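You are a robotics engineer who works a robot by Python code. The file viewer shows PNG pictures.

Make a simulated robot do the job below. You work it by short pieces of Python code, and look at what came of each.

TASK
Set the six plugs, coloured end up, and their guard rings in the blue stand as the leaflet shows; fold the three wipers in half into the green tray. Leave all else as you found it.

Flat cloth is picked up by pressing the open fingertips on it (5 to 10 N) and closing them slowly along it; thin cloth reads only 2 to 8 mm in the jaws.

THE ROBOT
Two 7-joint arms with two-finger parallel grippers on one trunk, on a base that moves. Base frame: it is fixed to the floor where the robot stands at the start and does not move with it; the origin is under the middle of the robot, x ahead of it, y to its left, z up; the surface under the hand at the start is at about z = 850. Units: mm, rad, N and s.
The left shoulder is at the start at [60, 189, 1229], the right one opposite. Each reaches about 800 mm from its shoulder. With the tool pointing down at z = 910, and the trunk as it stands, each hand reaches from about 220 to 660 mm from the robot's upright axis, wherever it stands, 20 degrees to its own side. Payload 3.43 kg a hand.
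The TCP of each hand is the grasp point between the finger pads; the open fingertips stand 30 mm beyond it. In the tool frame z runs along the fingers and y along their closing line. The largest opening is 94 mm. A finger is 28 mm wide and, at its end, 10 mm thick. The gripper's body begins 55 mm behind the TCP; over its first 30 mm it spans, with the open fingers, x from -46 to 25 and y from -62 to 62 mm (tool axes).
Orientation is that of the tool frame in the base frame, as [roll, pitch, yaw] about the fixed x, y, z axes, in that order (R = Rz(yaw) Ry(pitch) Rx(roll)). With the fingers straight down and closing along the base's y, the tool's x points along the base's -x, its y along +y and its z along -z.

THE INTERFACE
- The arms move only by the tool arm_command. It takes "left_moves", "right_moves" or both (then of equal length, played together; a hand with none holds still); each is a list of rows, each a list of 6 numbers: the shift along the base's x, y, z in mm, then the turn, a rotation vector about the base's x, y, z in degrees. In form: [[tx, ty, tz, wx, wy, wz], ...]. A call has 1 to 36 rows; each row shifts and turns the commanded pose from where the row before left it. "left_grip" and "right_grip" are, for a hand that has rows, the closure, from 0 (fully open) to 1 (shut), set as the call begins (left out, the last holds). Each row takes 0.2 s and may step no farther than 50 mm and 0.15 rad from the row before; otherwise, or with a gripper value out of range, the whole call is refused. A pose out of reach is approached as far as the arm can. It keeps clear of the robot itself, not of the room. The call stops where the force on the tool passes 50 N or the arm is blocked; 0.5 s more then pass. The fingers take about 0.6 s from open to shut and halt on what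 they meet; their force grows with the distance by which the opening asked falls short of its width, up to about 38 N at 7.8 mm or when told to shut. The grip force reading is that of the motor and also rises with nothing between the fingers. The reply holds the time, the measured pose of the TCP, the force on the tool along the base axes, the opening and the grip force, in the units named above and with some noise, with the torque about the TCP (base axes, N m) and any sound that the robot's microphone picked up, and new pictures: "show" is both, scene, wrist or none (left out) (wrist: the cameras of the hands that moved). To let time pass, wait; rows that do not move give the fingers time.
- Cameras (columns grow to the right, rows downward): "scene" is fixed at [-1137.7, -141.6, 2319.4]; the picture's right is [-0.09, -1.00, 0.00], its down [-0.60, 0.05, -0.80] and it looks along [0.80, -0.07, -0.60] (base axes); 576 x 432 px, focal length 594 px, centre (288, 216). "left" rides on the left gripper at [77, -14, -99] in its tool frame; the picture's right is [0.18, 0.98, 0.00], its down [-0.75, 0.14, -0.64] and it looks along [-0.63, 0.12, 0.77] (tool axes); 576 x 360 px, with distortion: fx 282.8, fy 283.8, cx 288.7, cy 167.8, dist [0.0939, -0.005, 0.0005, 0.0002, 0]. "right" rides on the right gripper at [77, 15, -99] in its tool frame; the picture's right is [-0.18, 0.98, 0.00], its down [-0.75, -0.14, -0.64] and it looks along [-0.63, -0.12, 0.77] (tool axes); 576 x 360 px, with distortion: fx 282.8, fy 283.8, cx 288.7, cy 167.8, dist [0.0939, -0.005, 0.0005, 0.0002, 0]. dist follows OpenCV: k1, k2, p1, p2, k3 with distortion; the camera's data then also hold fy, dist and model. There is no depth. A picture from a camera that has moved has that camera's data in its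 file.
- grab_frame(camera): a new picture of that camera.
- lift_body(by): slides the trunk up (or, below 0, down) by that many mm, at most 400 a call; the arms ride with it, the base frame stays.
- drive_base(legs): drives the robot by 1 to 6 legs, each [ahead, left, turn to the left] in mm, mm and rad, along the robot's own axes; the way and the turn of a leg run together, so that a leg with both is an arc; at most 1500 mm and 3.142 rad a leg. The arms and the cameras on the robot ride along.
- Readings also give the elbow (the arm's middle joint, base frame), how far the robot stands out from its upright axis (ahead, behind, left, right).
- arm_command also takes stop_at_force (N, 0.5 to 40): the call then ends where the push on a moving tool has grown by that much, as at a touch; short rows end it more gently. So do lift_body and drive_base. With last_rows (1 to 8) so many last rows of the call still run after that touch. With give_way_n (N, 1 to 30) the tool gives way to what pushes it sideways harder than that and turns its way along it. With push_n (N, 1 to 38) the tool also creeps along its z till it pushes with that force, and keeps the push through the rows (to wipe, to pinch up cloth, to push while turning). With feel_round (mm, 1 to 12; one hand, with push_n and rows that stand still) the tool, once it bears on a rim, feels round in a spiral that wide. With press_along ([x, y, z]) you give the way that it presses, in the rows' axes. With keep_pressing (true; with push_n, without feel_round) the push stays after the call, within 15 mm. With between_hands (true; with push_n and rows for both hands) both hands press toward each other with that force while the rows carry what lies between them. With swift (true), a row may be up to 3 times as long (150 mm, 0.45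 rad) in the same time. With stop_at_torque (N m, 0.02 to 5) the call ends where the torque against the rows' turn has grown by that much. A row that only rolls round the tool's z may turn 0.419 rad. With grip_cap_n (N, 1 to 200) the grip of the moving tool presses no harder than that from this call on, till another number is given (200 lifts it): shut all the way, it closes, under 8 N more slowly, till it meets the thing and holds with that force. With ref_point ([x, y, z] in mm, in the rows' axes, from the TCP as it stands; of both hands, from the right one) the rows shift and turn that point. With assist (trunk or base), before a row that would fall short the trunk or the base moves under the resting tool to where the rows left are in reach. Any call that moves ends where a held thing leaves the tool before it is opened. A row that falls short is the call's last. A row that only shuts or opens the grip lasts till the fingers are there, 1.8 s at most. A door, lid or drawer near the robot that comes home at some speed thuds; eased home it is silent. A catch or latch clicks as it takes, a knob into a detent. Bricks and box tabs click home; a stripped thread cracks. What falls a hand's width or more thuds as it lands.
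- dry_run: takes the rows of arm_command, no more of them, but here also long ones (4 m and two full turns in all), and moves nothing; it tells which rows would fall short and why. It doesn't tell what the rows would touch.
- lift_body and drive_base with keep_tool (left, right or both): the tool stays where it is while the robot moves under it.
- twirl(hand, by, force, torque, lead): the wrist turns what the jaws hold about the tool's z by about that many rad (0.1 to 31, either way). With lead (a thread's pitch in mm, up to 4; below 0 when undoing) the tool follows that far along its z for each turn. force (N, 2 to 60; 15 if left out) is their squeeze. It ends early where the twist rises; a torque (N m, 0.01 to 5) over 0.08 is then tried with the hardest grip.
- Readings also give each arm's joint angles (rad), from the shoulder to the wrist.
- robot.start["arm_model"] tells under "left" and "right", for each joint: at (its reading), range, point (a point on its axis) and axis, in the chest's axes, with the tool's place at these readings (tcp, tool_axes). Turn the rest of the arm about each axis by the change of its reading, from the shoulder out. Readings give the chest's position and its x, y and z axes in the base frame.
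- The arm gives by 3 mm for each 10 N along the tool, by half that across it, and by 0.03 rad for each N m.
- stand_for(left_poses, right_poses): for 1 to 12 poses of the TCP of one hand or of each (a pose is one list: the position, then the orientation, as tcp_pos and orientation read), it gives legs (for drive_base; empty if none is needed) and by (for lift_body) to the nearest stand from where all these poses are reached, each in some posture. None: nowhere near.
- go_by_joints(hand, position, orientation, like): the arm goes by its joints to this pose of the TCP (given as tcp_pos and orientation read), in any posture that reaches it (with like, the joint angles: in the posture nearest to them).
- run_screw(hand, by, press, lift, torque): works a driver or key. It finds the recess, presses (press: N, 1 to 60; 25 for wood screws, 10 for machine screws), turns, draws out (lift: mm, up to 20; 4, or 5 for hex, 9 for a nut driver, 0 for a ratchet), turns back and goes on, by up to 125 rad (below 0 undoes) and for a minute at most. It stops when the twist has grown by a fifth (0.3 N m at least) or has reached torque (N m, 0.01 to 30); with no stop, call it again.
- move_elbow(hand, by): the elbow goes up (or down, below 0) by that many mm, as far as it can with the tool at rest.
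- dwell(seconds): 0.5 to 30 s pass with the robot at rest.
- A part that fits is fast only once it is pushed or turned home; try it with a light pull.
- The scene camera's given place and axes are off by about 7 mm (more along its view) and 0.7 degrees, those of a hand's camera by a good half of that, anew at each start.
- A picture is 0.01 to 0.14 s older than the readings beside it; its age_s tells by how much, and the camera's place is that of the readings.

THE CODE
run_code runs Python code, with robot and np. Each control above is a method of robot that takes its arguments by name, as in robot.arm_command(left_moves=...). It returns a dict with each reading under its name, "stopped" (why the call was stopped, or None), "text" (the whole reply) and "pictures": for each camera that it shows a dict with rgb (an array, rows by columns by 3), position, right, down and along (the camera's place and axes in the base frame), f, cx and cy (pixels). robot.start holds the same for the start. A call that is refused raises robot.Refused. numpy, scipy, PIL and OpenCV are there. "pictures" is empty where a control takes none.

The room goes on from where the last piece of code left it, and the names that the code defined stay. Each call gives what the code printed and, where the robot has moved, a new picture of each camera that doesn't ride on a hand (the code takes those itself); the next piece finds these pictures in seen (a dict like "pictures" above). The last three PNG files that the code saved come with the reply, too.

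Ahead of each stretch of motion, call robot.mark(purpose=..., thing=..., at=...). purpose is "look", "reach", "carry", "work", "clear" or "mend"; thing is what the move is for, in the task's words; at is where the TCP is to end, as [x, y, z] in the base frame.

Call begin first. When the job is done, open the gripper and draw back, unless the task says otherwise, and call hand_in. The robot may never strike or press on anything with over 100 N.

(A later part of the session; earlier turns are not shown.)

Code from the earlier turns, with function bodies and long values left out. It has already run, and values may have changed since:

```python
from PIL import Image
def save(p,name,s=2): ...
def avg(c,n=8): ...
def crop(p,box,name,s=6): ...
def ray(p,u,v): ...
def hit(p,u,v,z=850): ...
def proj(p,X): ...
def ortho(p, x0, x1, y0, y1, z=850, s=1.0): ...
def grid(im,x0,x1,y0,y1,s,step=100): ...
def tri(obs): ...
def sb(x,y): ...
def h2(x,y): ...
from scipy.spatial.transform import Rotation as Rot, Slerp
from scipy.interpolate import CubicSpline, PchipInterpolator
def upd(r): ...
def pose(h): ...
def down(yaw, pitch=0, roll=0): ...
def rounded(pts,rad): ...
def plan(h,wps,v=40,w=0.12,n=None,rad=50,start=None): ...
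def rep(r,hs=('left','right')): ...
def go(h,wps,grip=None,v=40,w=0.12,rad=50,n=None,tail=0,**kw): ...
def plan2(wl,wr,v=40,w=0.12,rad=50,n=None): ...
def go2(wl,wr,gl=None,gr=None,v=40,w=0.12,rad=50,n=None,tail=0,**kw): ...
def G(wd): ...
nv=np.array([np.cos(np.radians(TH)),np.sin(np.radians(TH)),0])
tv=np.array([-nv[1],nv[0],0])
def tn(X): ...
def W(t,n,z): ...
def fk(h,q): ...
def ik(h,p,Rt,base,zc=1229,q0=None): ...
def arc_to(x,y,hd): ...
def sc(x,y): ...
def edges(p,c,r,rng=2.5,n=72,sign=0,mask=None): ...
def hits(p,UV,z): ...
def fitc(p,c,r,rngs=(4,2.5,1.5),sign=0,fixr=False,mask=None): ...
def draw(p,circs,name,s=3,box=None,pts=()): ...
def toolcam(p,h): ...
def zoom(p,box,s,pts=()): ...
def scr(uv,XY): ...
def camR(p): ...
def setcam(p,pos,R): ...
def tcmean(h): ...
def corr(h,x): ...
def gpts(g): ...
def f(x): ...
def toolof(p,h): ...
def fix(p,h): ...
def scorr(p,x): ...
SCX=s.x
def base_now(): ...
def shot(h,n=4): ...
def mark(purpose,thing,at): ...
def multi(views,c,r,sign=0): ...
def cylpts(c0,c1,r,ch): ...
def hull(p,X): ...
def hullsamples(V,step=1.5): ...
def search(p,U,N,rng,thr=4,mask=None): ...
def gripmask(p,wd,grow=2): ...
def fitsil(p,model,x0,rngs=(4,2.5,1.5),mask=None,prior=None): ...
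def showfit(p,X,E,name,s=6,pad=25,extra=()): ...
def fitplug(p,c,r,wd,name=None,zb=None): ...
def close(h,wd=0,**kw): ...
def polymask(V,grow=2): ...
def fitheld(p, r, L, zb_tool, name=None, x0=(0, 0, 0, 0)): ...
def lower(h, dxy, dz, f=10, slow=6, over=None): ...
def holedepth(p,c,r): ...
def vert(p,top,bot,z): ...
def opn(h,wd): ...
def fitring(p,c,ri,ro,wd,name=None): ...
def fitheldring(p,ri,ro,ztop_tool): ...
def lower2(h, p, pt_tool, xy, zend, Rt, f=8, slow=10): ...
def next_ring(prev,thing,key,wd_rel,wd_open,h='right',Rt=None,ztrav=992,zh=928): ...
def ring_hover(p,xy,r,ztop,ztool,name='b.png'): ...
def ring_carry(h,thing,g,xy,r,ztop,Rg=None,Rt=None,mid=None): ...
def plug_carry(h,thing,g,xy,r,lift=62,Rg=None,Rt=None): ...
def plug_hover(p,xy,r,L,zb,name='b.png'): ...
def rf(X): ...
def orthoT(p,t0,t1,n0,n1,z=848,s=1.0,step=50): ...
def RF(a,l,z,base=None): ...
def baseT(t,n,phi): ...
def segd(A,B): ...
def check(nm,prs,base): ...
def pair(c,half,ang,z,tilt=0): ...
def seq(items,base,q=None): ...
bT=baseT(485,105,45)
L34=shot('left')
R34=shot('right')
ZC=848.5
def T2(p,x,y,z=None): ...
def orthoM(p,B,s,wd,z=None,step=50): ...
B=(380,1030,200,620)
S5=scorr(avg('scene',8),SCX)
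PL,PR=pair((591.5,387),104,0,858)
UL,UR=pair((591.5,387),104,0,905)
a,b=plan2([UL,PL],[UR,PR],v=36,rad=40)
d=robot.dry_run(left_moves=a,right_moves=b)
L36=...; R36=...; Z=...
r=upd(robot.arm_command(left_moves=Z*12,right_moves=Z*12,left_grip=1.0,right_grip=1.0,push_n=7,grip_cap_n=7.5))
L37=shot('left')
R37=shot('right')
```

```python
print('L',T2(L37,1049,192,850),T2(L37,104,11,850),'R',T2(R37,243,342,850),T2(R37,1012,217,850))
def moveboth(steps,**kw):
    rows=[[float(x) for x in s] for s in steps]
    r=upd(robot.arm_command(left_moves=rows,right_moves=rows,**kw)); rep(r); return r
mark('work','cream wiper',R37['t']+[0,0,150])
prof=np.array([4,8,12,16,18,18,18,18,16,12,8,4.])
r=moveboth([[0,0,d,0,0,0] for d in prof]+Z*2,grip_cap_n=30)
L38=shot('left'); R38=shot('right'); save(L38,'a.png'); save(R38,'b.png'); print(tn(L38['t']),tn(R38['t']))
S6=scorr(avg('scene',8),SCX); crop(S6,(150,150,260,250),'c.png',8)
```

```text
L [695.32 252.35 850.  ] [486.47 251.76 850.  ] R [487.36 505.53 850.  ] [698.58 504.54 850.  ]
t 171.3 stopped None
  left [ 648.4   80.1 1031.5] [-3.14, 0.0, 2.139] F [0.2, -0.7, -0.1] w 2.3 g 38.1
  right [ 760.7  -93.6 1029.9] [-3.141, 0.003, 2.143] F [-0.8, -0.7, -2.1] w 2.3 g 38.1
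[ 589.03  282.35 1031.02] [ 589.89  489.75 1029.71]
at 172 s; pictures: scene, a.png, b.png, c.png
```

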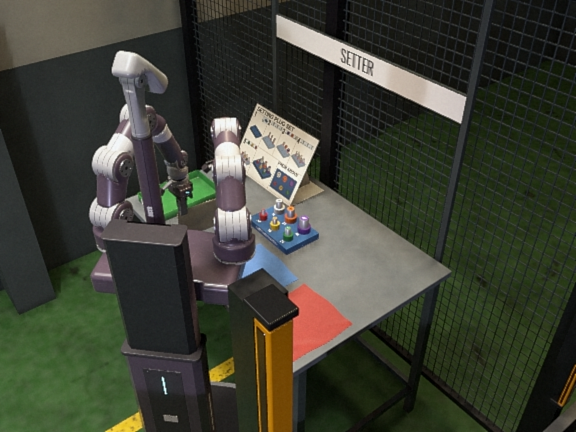

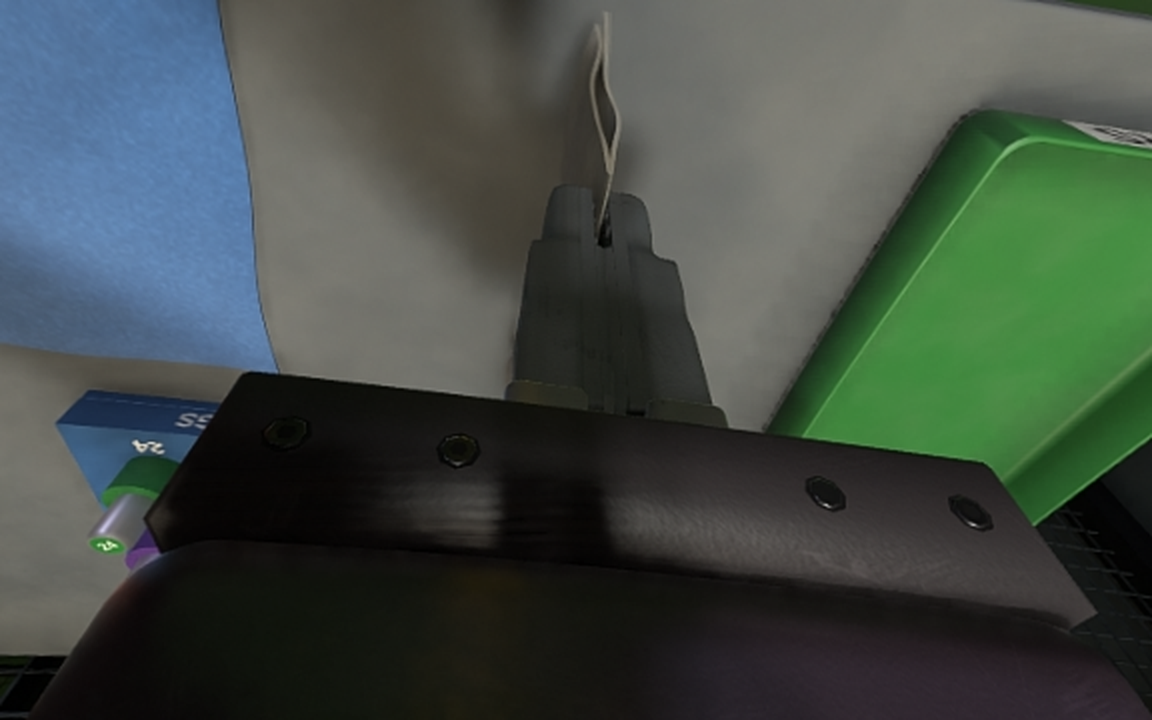

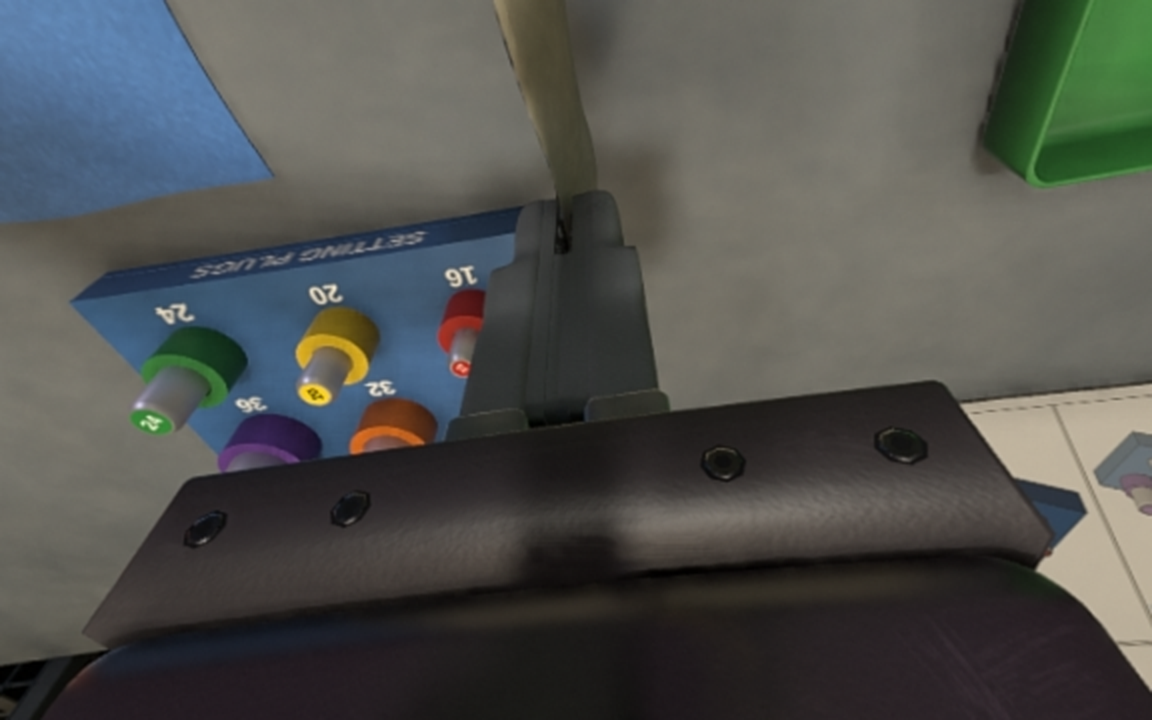

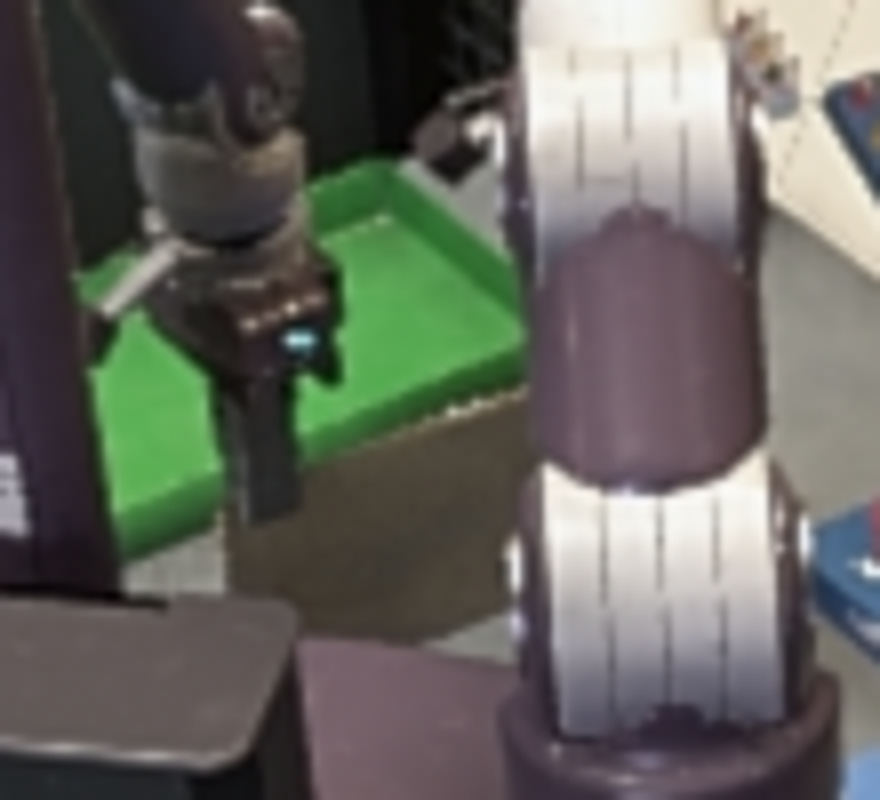

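```python
def on_n(p,x,y,n):
    d=ray(p,*h2(x,y)); k=(n-p['position']@nv)/(d@nv); return tn(p['position']+k*d)
def on_t(p,x,y,t):
    d=ray(p,*h2(x,y)); k=(t-p['position']@tv)/(d@tv); return tn(p['position']+k*d)
print('hanging corners',on_n(L38,606,12,252),on_n(L38,597,25,252))
for z in(880,884,888,892):
    print(z,'L38 near rim',T2(L38,900,285,z),T2(L38,1100,148,z),'far rim',T2(L38,1100,476,z),'L34',T2(L34,1030,437,z),T2(L34,900,335,z),'R38',T2(R38,1055,80,z),T2(R38,1100,180,z),'R34',T2(R34,1115,100,z),T2(R34,1130,217,z))
print('base lines',T2(L38,860,265,848),T2(R38,1000,70,848),T2(L34,900,302,848))
B=(380,1030,200,620)
Image.fromarray(np.vstack([orthoM(R38,B,1.6,3,z=886)[:330],orthoM(L38,B,1.6,3,z=886)[150:]])).save('a.png')
```

```text
hanging corners [591.02 252.   889.99] [587.02 252.   912.72]
880 L38 near rim [771.26 351.24 880.  ] [812.7  272.12 880.  ] far rim [979.29 474.3  880.  ] L34 [987.35 329.64 880.  ] [877.31 270.71 880.  ] R38 [776.56 524.55 880.  ] [809.05 574.   880.  ] R34 [777.67 520.51 880.  ] [801.23 573.48 880.  ]
884 L38 near rim [768.1  348.96 884.  ] [808.88 271.1  884.  ] far rim [972.83 470.07 884.  ] L34 [982.03 325.82 884.  ] [873.91 267.92 884.  ] R38 [773.81 522.77 884.  ] [805.77 571.43 884.  ] R34 [774.58 518.53 884.  ] [797.72 570.57 884.  ]
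888 L38 near rim [764.94 346.67 888.  ] [805.06 270.07 888.  ] far rim [966.37 465.83 888.  ] L34 [976.71 322.01 888.  ] [870.5  265.13 888.  ] R38 [771.05 520.99 888.  ] [802.5  568.86 888.  ] R34 [771.49 516.55 888.  ] [794.21 567.66 888.  ]
892 L38 near rim [761.78 344.39 892.  ] [801.25 269.04 892.  ] far rim [959.91 461.6  892.  ] L34 [971.39 318.19 892.  ] [867.1  262.34 892.  ] R38 [768.3  519.21 892.  ] [799.23 566.29 892.  ] R34 [768.39 514.57 892.  ] [790.71 564.75 892.  ]
base lines [767.04 360.3  848.  ] [774.69 528.88 848.  ] [892.   270.96 848.  ]
at 172 s; pictures: a.png
```

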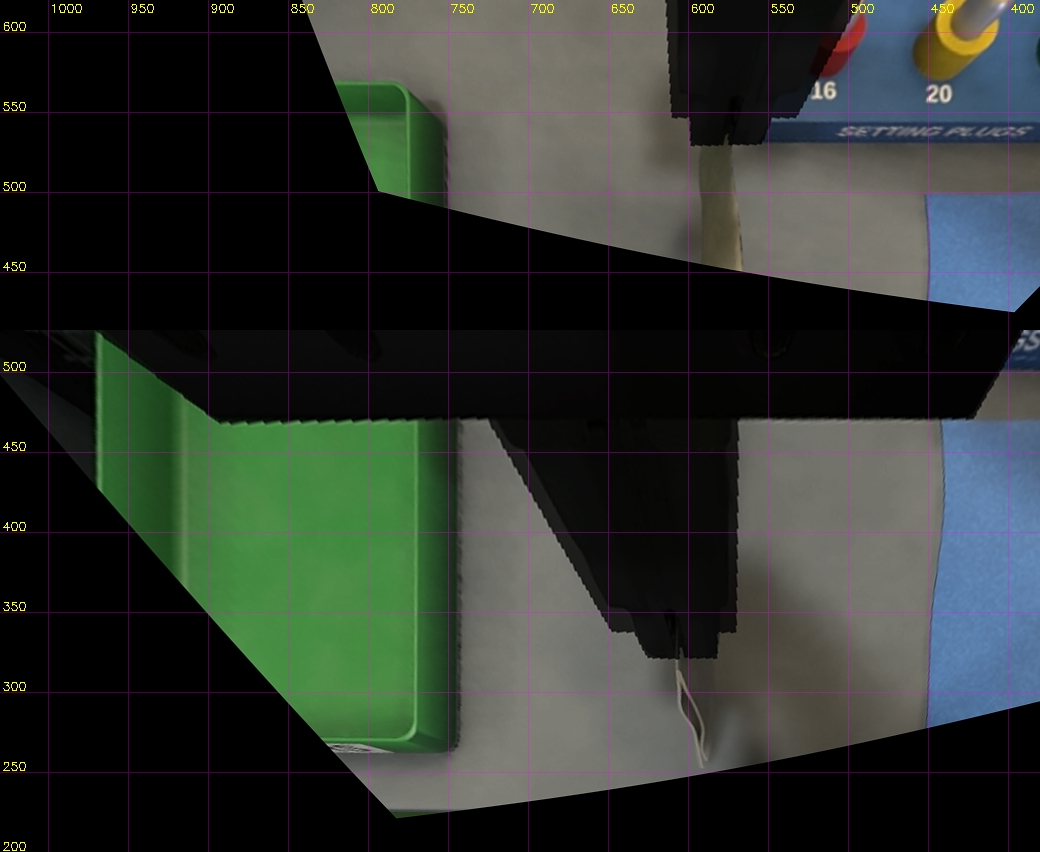

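```python
def pairpath(keys,half=None):
    # keys: (row, t, n, ang, ztip, tilt); starts from the measured poses
    (pl,Rl),(pr,Rr)=pose('left'),pose('right')
    tl,tr=pl+Rl.apply([0,0,30]),pr+Rr.apply([0,0,30]); c=tn((tl+tr)/2); d=tn(tr-tl)
    h0=np.hypot(d[0],d[1])/2; a0=np.degrees(np.arctan2(d[0],d[1]))
    u=np.array([d[0],d[1]])/(2*h0); zt=tn(Rl.apply([0,0,1])); t0=np.degrees(np.arctan2(zt[0]*u[1]-zt[1]*u[0],-zt[2]))
    K=np.array([(0,c[0],c[1],a0,c[2],t0)]+[tuple(k) for k in keys],float)
    f=PchipInterpolator(K[:,0],K[:,1:]); N=int(K[-1,0]); out={'left':[],'right':[]}; prev={'left':(pl,Rl),'right':(pr,Rr)}
    p0=pair(c[:2],h0,a0,c[2],t0); err={h:(prev[h][0]-q[0],(prev[h][1]*q[1].inv()).as_rotvec()) for h,q in zip(out,p0)}
    for i in range(1,N+1):
        k=f(i); e=max(0,1-i/min(N,6)); hh=h0+((half or h0)-h0)*(1-e)
        for h,(p,R) in zip(out,pair(k[:2],hh,k[2],k[3],k[4])):
            p=p+e*err[h][0]; R=Rot.from_rotvec(e*err[h][1])*R
            out[h].append([float(x) for x in np.r_[p-prev[h][0],np.degrees((R*prev[h][1].inv()).as_rotvec())]]); prev[h]=(p,R)
    return dict(left_moves=out['left'],right_moves=out['right'])
leg=arc_to(*bT); print(leg)
mark('carry','cream wiper',W(840,526,890))
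r=upd(robot.drive_base(legs=[leg])); rep(r); print(r['robot x, y, heading'],bT)
L39=shot('left'); R39=shot('right'); save(L39,'a.png'); save(R39,'b.png'); print(tn(L39['t']),tn(R39['t']))
B=(680,1030,200,620)
Image.fromarray(np.hstack([orthoM(R39,B,1.6,3,z=885),orthoM(L39,B,1.6,3,z=885)])).save('c.png')
```

```text
[183.65578587847995, 124.92151638739001, 0.012324502004697369]
t 174.1 stopped None
  left [ 849.3  162.9 1031.2] [-3.14, 0.0, 2.152] F [0.1, -0.7, 0.2] w 2.3 g 38.3
  right [ 963.7   -9.1 1030. ] [3.141, 0.005, 2.153] F [-0.7, -1.0, -2.0] w 2.3 g 38.0
[462.2, 172.5, -0.212] (np.float64(464.85796289362725), np.float64(173.65792332740563), np.float64(-0.21467549799530247))
[ 803.88  321.99 1030.81] [ 806.65  528.81 1029.72]
at 175 s; pictures: scene, a.png, b.png, c.png
```

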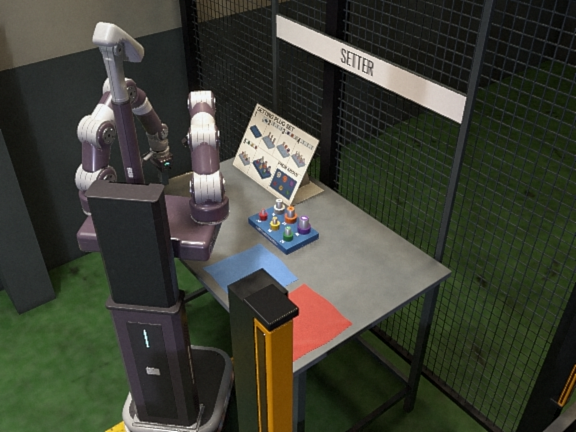

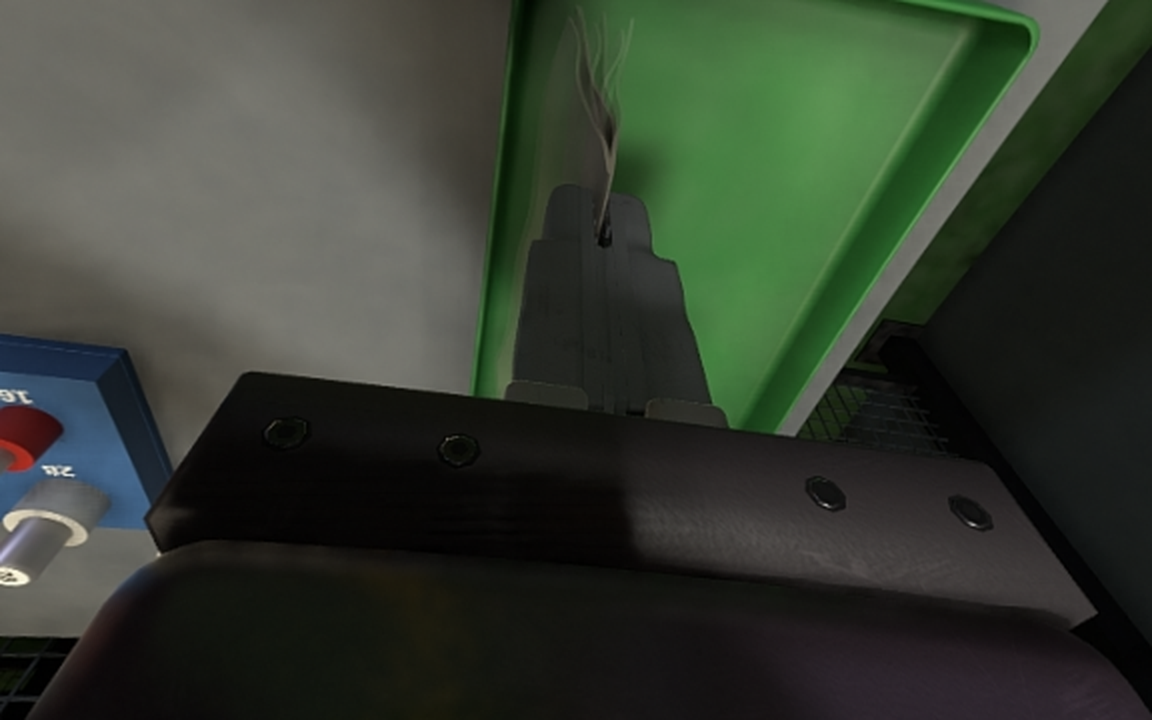

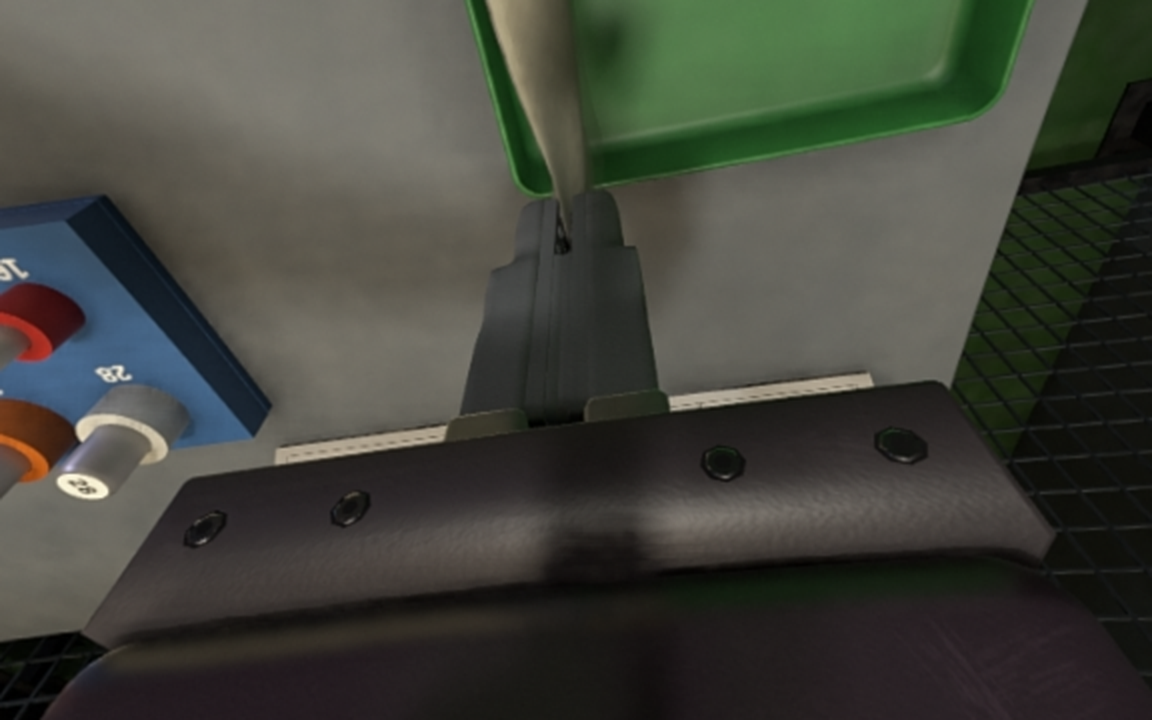

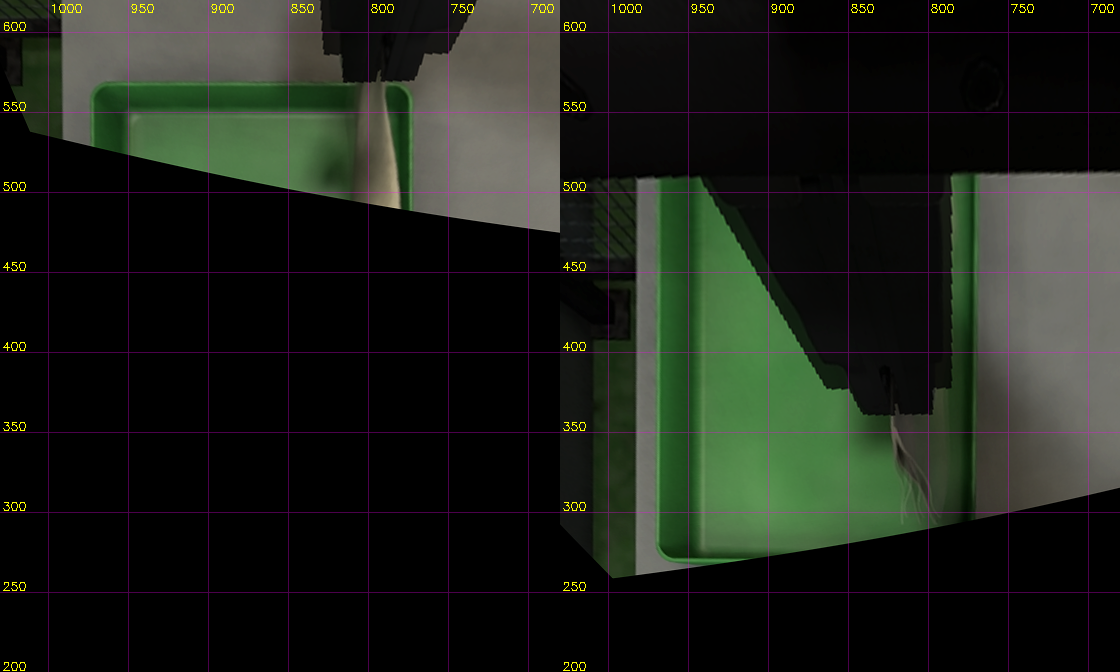

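```python
def laykeys(n,dz=0,dt=0): return [(8,945+dt,n,0,981+dz,17),(11,935+dt,n,0,960+dz,21),(15,900+dt,n,0,930+dz,26),(19,862+dt,n,0,896+dz,32),(24,832+dt,n,0,868+dz,35)]
A=pairpath(laykeys(421.5)); print(np.abs(np.array(A['left_moves'])).max(0),np.linalg.norm(np.array(A['left_moves'])[:,:3],axis=1).round())
d=robot.dry_run(**A); print(d['text'])
if 'every row' in d['text']:
    mark('work','cream wiper',pair((832,421.5),103.5,0,868,35)[1][0])
    r=upd(robot.arm_command(**A)); rep(r); print(r['left_joint angles'],r['right_joint angles'],r['chest position'])
    L40=shot('left'); R40=shot('right'); save(L40,'a.png'); save(R40,'b.png')
    for p in(L40,R40): print(tn(p['t']+p['R'].apply([0,0,30])))
```

```text
[24.7  16.82  9.49  1.44  2.21  0.14] [30. 27. 23. 19. 15. 11.  7.  4.  6.  9. 10. 10. 12. 13. 13. 14. 14. 14.
 12. 10. 10.  9.  8.  6.]
every row is in reach
t 182.4 stopped None
  left [856.5 172.5 893.5] [2.536, 0.004, 2.136] F [0.2, -0.6, 0.2] w 2.3 g 38.2
  right [967.5  -1.6 892.4] [2.531, 0.002, 2.14] F [-1.0, -0.6, -2.6] w 2.3 g 38.4
[-0.649, 0.335, 1.4, 1.157, -1.36, 0.614, 1.143] [-0.119, 0.536, 1.424, 0.611, 1.401, 0.365, -0.391] [462.0, 169.6, 1226.1]
[831.45 317.37 868.68]
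[830.5  524.56 868.09]
at 182 s; pictures: scene, a.png, b.png
```

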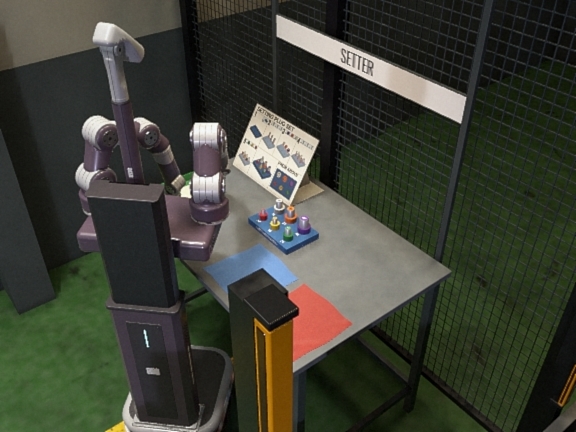

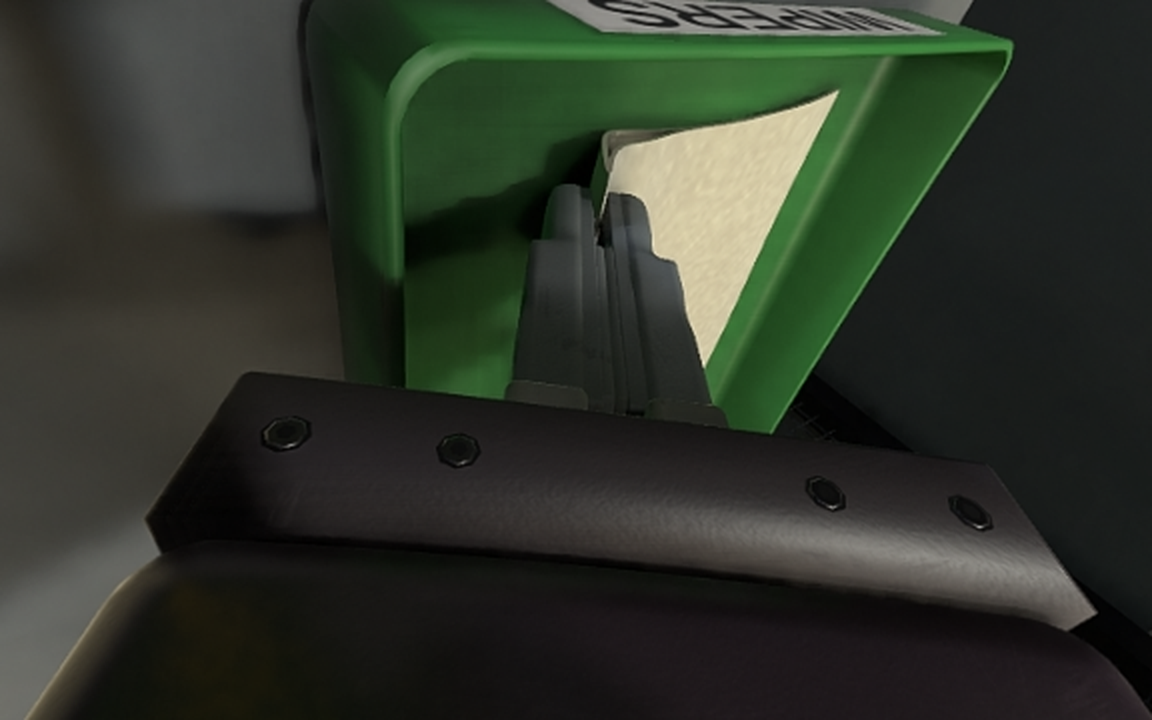

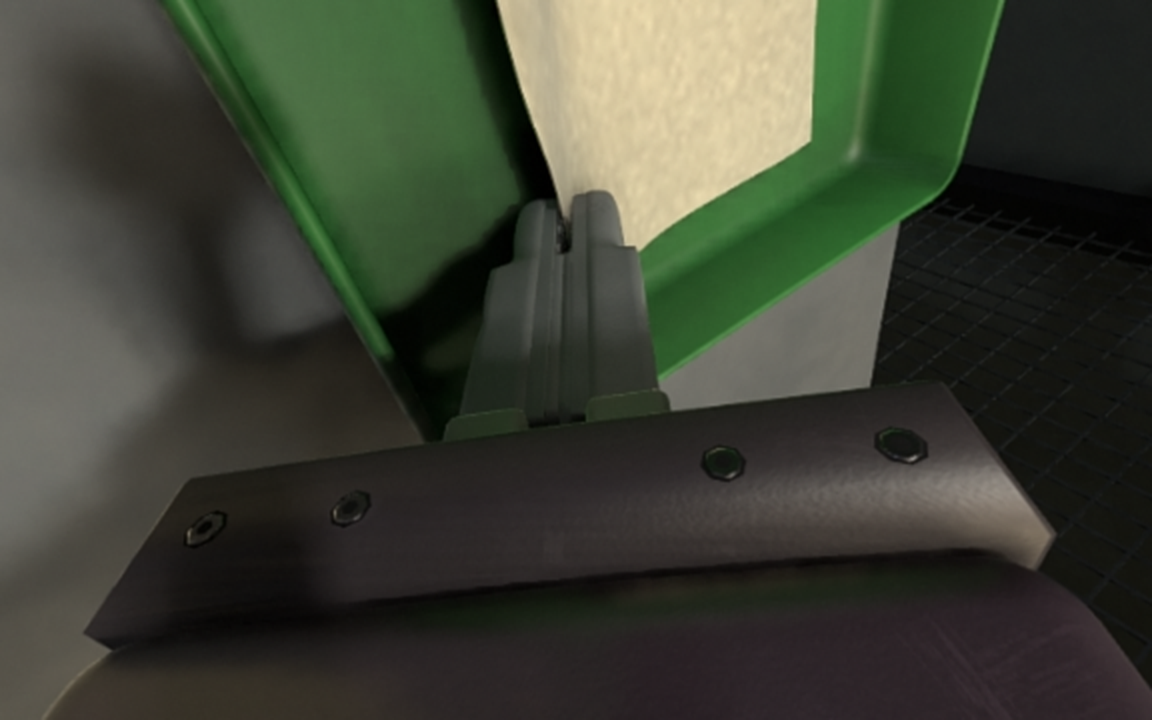

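```python
print(T2(L40,839,90,854),T2(L40,707,367,854),T2(R40,812,141,854),T2(R40,816,0,854))
def offkeys(n,dz=0,dt=0): return [(2,831+dt,n,0,868.5+dz,35),(5,814+dt,n,0,878+dz,30),(8,803+dt,n,0,918+dz,19),(13,800,n,0,985,4)]
A=pairpath(offkeys(421)); d=robot.dry_run(**A); print(d['text'])
if 'every row' in d['text']:
    mark('clear','cream wiper',W(800,525,1015))
    r=upd(robot.arm_command(**A,left_grip=G(17),right_grip=G(17))); rep(r)
    L41=shot('left'); R41=shot('right'); save(L41,'a.png'); save(R41,'b.png')
    Image.fromarray(np.hstack([orthoM(R41,B,1.6,17,z=854),orthoM(L41,B,1.6,17,z=854)])).save('c.png')
```

```text
[941.67 290.35 854.  ] [939.87 421.53 854.  ] [941.5  543.26 854.  ] [936.98 498.49 854.  ]
every row is in reach
t 185.6 stopped None
  left [ 842.4  162.7 1015. ] [3.066, -0.004, 2.138] F [0.1, -0.6, 0.0] w 17.2 g 0.1
  right [ 956.2  -10.7 1015.3] [3.072, -0.002, 2.137] F [-0.9, -0.9, -2.2] w 17.2 g 0.2
at 186 s; pictures: scene, a.png, b.png, c.png
```

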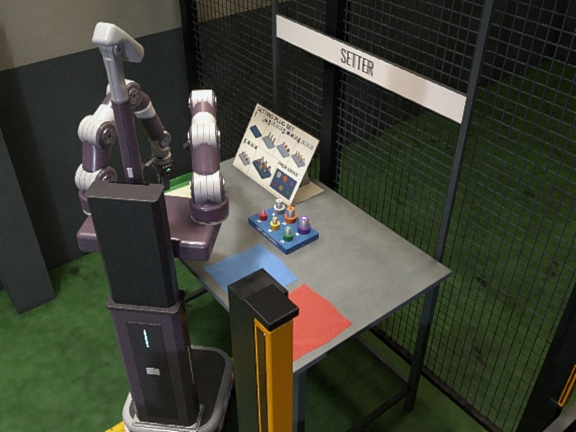

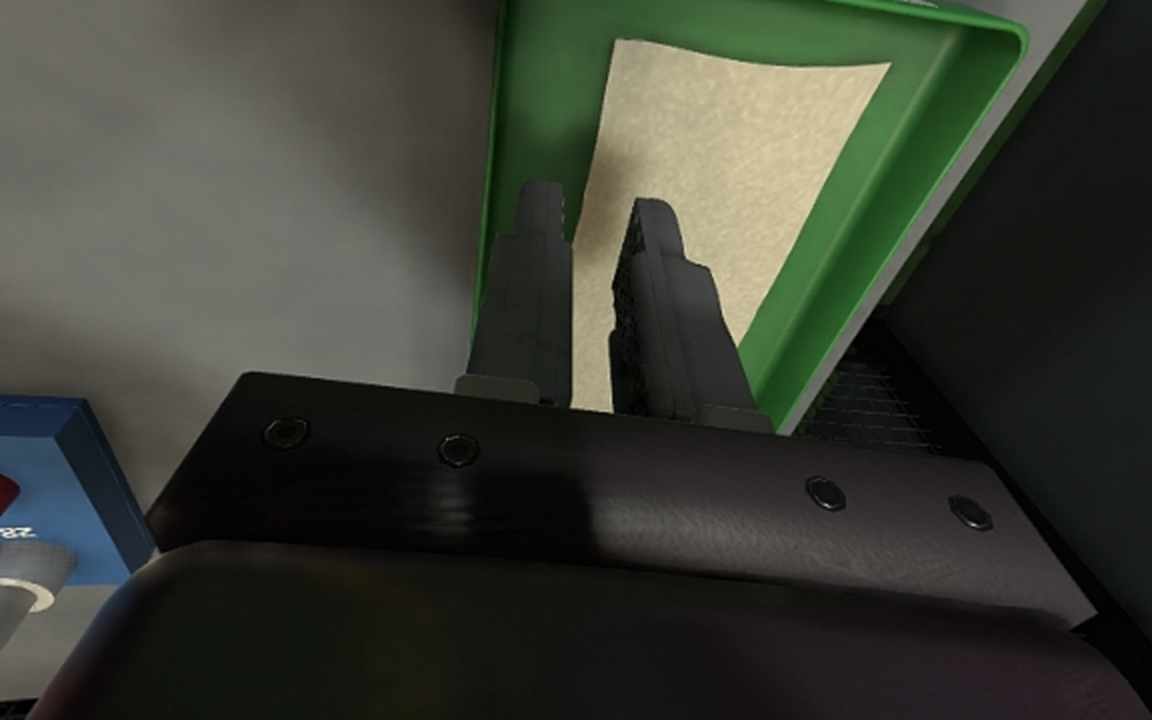

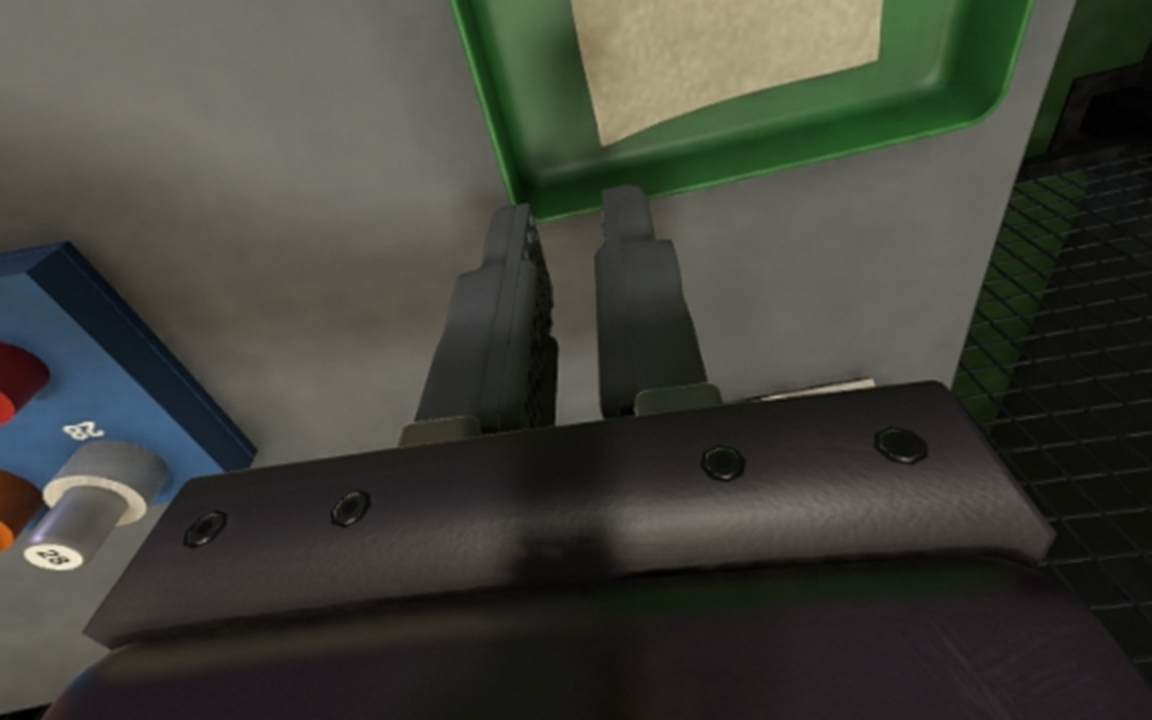

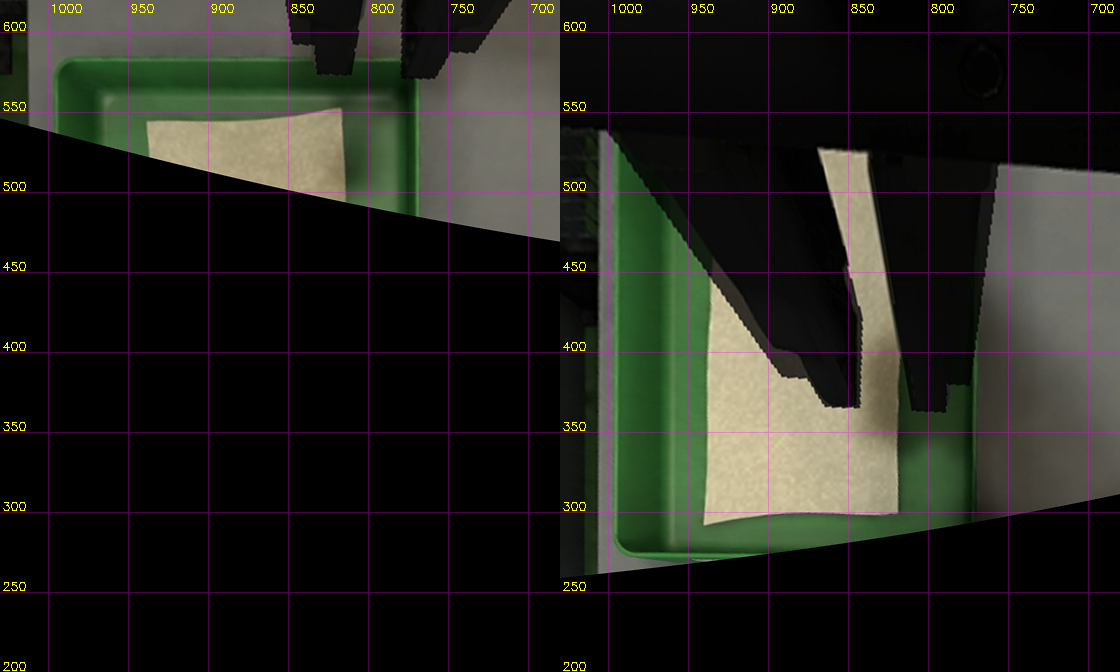

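```python
bB=baseT(303,-55,0); leg=arc_to(*bB); print(leg)
mark('reach','blue wiper',W(200,385,885))
r=upd(robot.drive_base(legs=[leg])); rep(r); print(r['robot x, y, heading'],bB)
L42=shot('left'); R42=shot('right')
A=pairpath([(4,303,388,-70,965,0),(9,303,385,-90,905,0)],half=104); d=robot.dry_run(**A); print(d['text'])
if 'every row' in d['text']:
    r=upd(robot.arm_command(**A,left_grip=G(52),right_grip=G(52))); rep(r)
    L43=shot('left'); R43=shot('right'); save(L43,'a.png'); save(R43,'b.png'); print(tn(L43['t']),tn(R43['t']))
    B=(120,480,210,570)
    Image.fromarray(np.hstack([orthoM(L43,B,2,52,z=850),orthoM(R43,B,2,52,z=850)])).save('c.png')
```

```text
[-221.6973101049781, -106.8465609230447, -0.788073661392751]
t 188.2 stopped None
  left [ 485.   -67.3 1014.3] [3.067, -0.005, 1.346] F [0.4, -0.3, -0.3] w 17.2 g 0.0
  right [ 441.  -269.5 1014.4] [3.072, -0.002, 1.344] F [-1.4, -0.1, -2.0] w 17.2 g 0.1
[225.9, 212.6, -1.003] (np.float64(225.26454930315674), np.float64(209.97591011172133), np.float64(-1.0000736613927508))
every row is in reach
t 190.9 stopped None
  left [ 548.9 -104.2  935.3] [-3.138, 0.004, 0.569] F [-0.3, -0.7, 0.2] w 52.3 g 0.0
  right [ 373.  -215.6  935.9] [3.137, 0.003, 0.573] F [-2.5, -0.3, -3.9] w 52.3 g 0.0
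[405.96 384.11 935.26] [198.63 384.48 935.66]
at 191 s; pictures: scene, a.png, b.png, c.png
```

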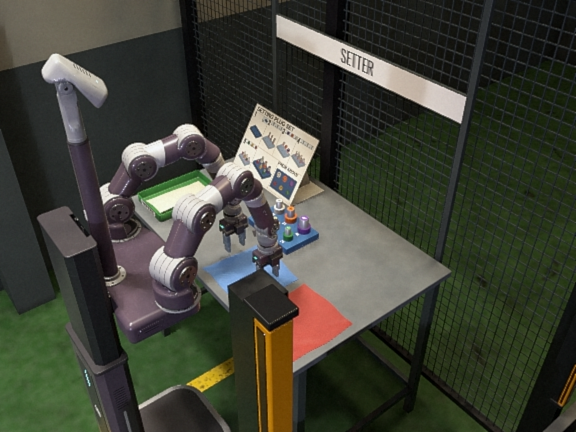

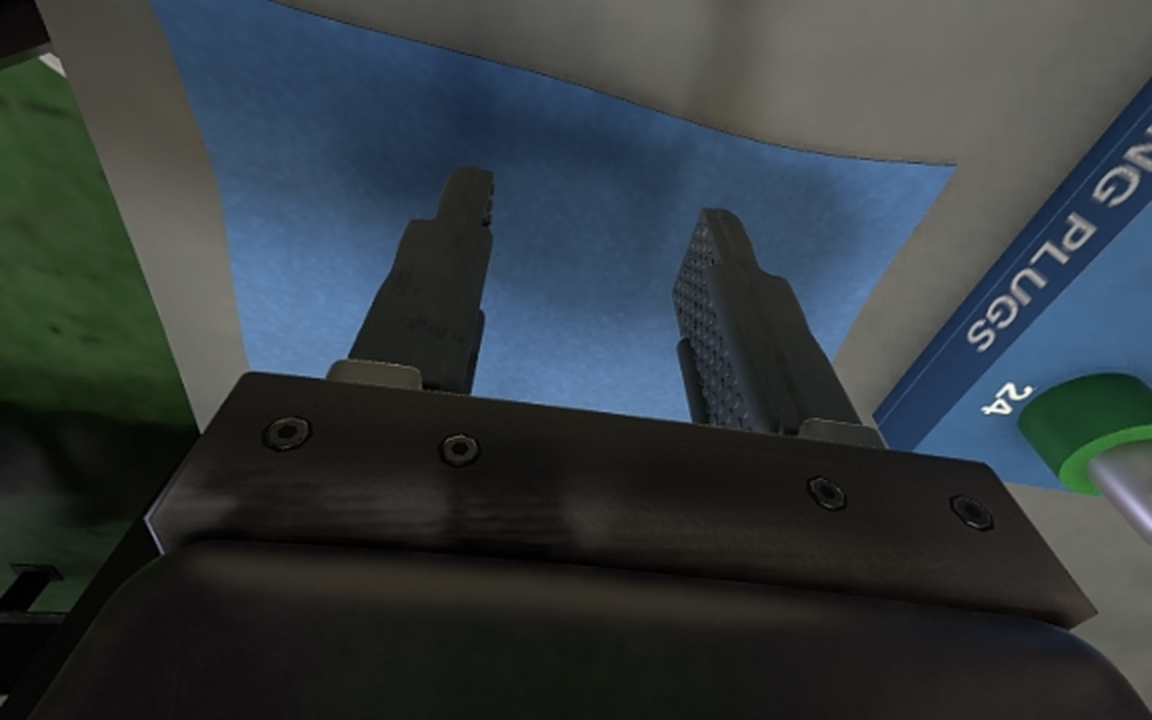

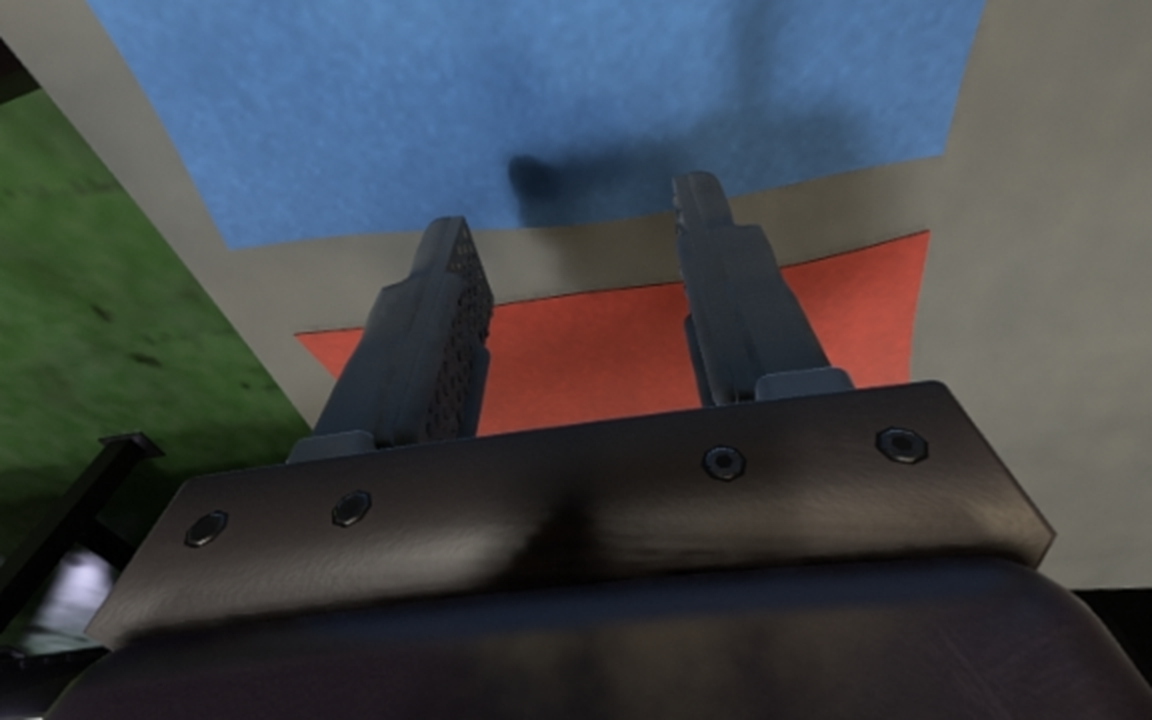

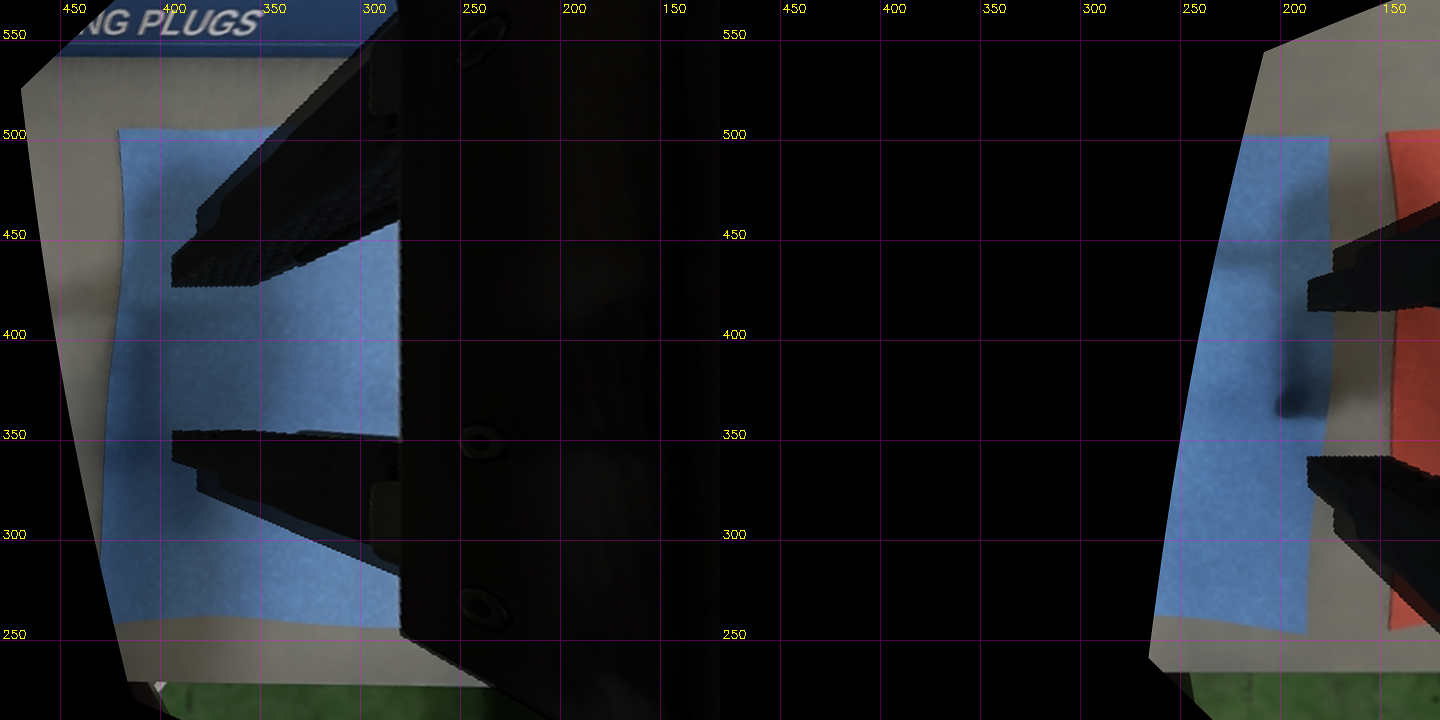

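```python
def pinch(thing,c,ang,half):
    A=pairpath([(3,c[0],c[1],ang,878,0),(6,c[0],c[1],ang,858,0)],half=half)
    at=pair(c,half,ang,851)[1][0]; mark('reach',thing,at)
    r=upd(robot.arm_command(**A)); rep(r); f0=(r['left_ft_force'][2],r['right_ft_force'][2])
    mark('work',thing,at)
    r=upd(robot.arm_command(left_moves=Z*6,right_moves=Z*6,push_n=7)); rep(r)
    if min(r['left_ft_force'][2]-f0[0],r['right_ft_force'][2]-f0[1])<4: print('NO PRESS'); return None
    r=upd(robot.arm_command(left_moves=Z*4,right_moves=Z*4,left_grip=1.0,right_grip=1.0,push_n=7,grip_cap_n=7.5)); rep(r)
    return r
r=pinch('blue wiper',(300,380.7),-91,101)
L44=shot('left'); R44=shot('right'); save(L44,'a.png'); save(R44,'b.png'); print(tn(L44['t']),tn(R44['t']))
Image.fromarray(np.hstack([orthoM(L44,B,2,3,z=850),orthoM(R44,B,2,3,z=850)])).save('c.png')
```

```text
t 192.6 stopped None
  left [ 543.5 -104.9  888.4] [3.136, 0.002, 0.553] F [-0.1, -0.6, 0.2] w 52.3 g 0.1
  right [ 370.2 -210.6  888.5] [3.14, 0.002, 0.555] F [-2.5, -0.3, -3.8] w 52.3 g 0.0
t 194.1 stopped None
  left [ 543.3 -104.5  881.3] [3.136, 0.0, 0.553] F [-1.8, 1.5, 8.1] w 52.3 g 0.2
  right [ 370.5 -210.4  882. ] [3.137, 0.0, 0.555] F [-3.1, 0.2, 6.3] w 52.3 g 0.0
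t 199.3 stopped None
  left [ 543.2 -105.7  881.2] [3.133, -0.004, 0.555] F [1.0, -0.4, 6.6] w 2.7 g 20.2
  right [ 371.2 -211.   882. ] [3.136, -0.002, 0.55] F [-3.3, 0.2, 8.4] w 2.7 g 8.6
[400.21 382.52 881.09] [199.72 379.56 881.9 ]
at 199 s; pictures: scene, a.png, b.png, c.png
```

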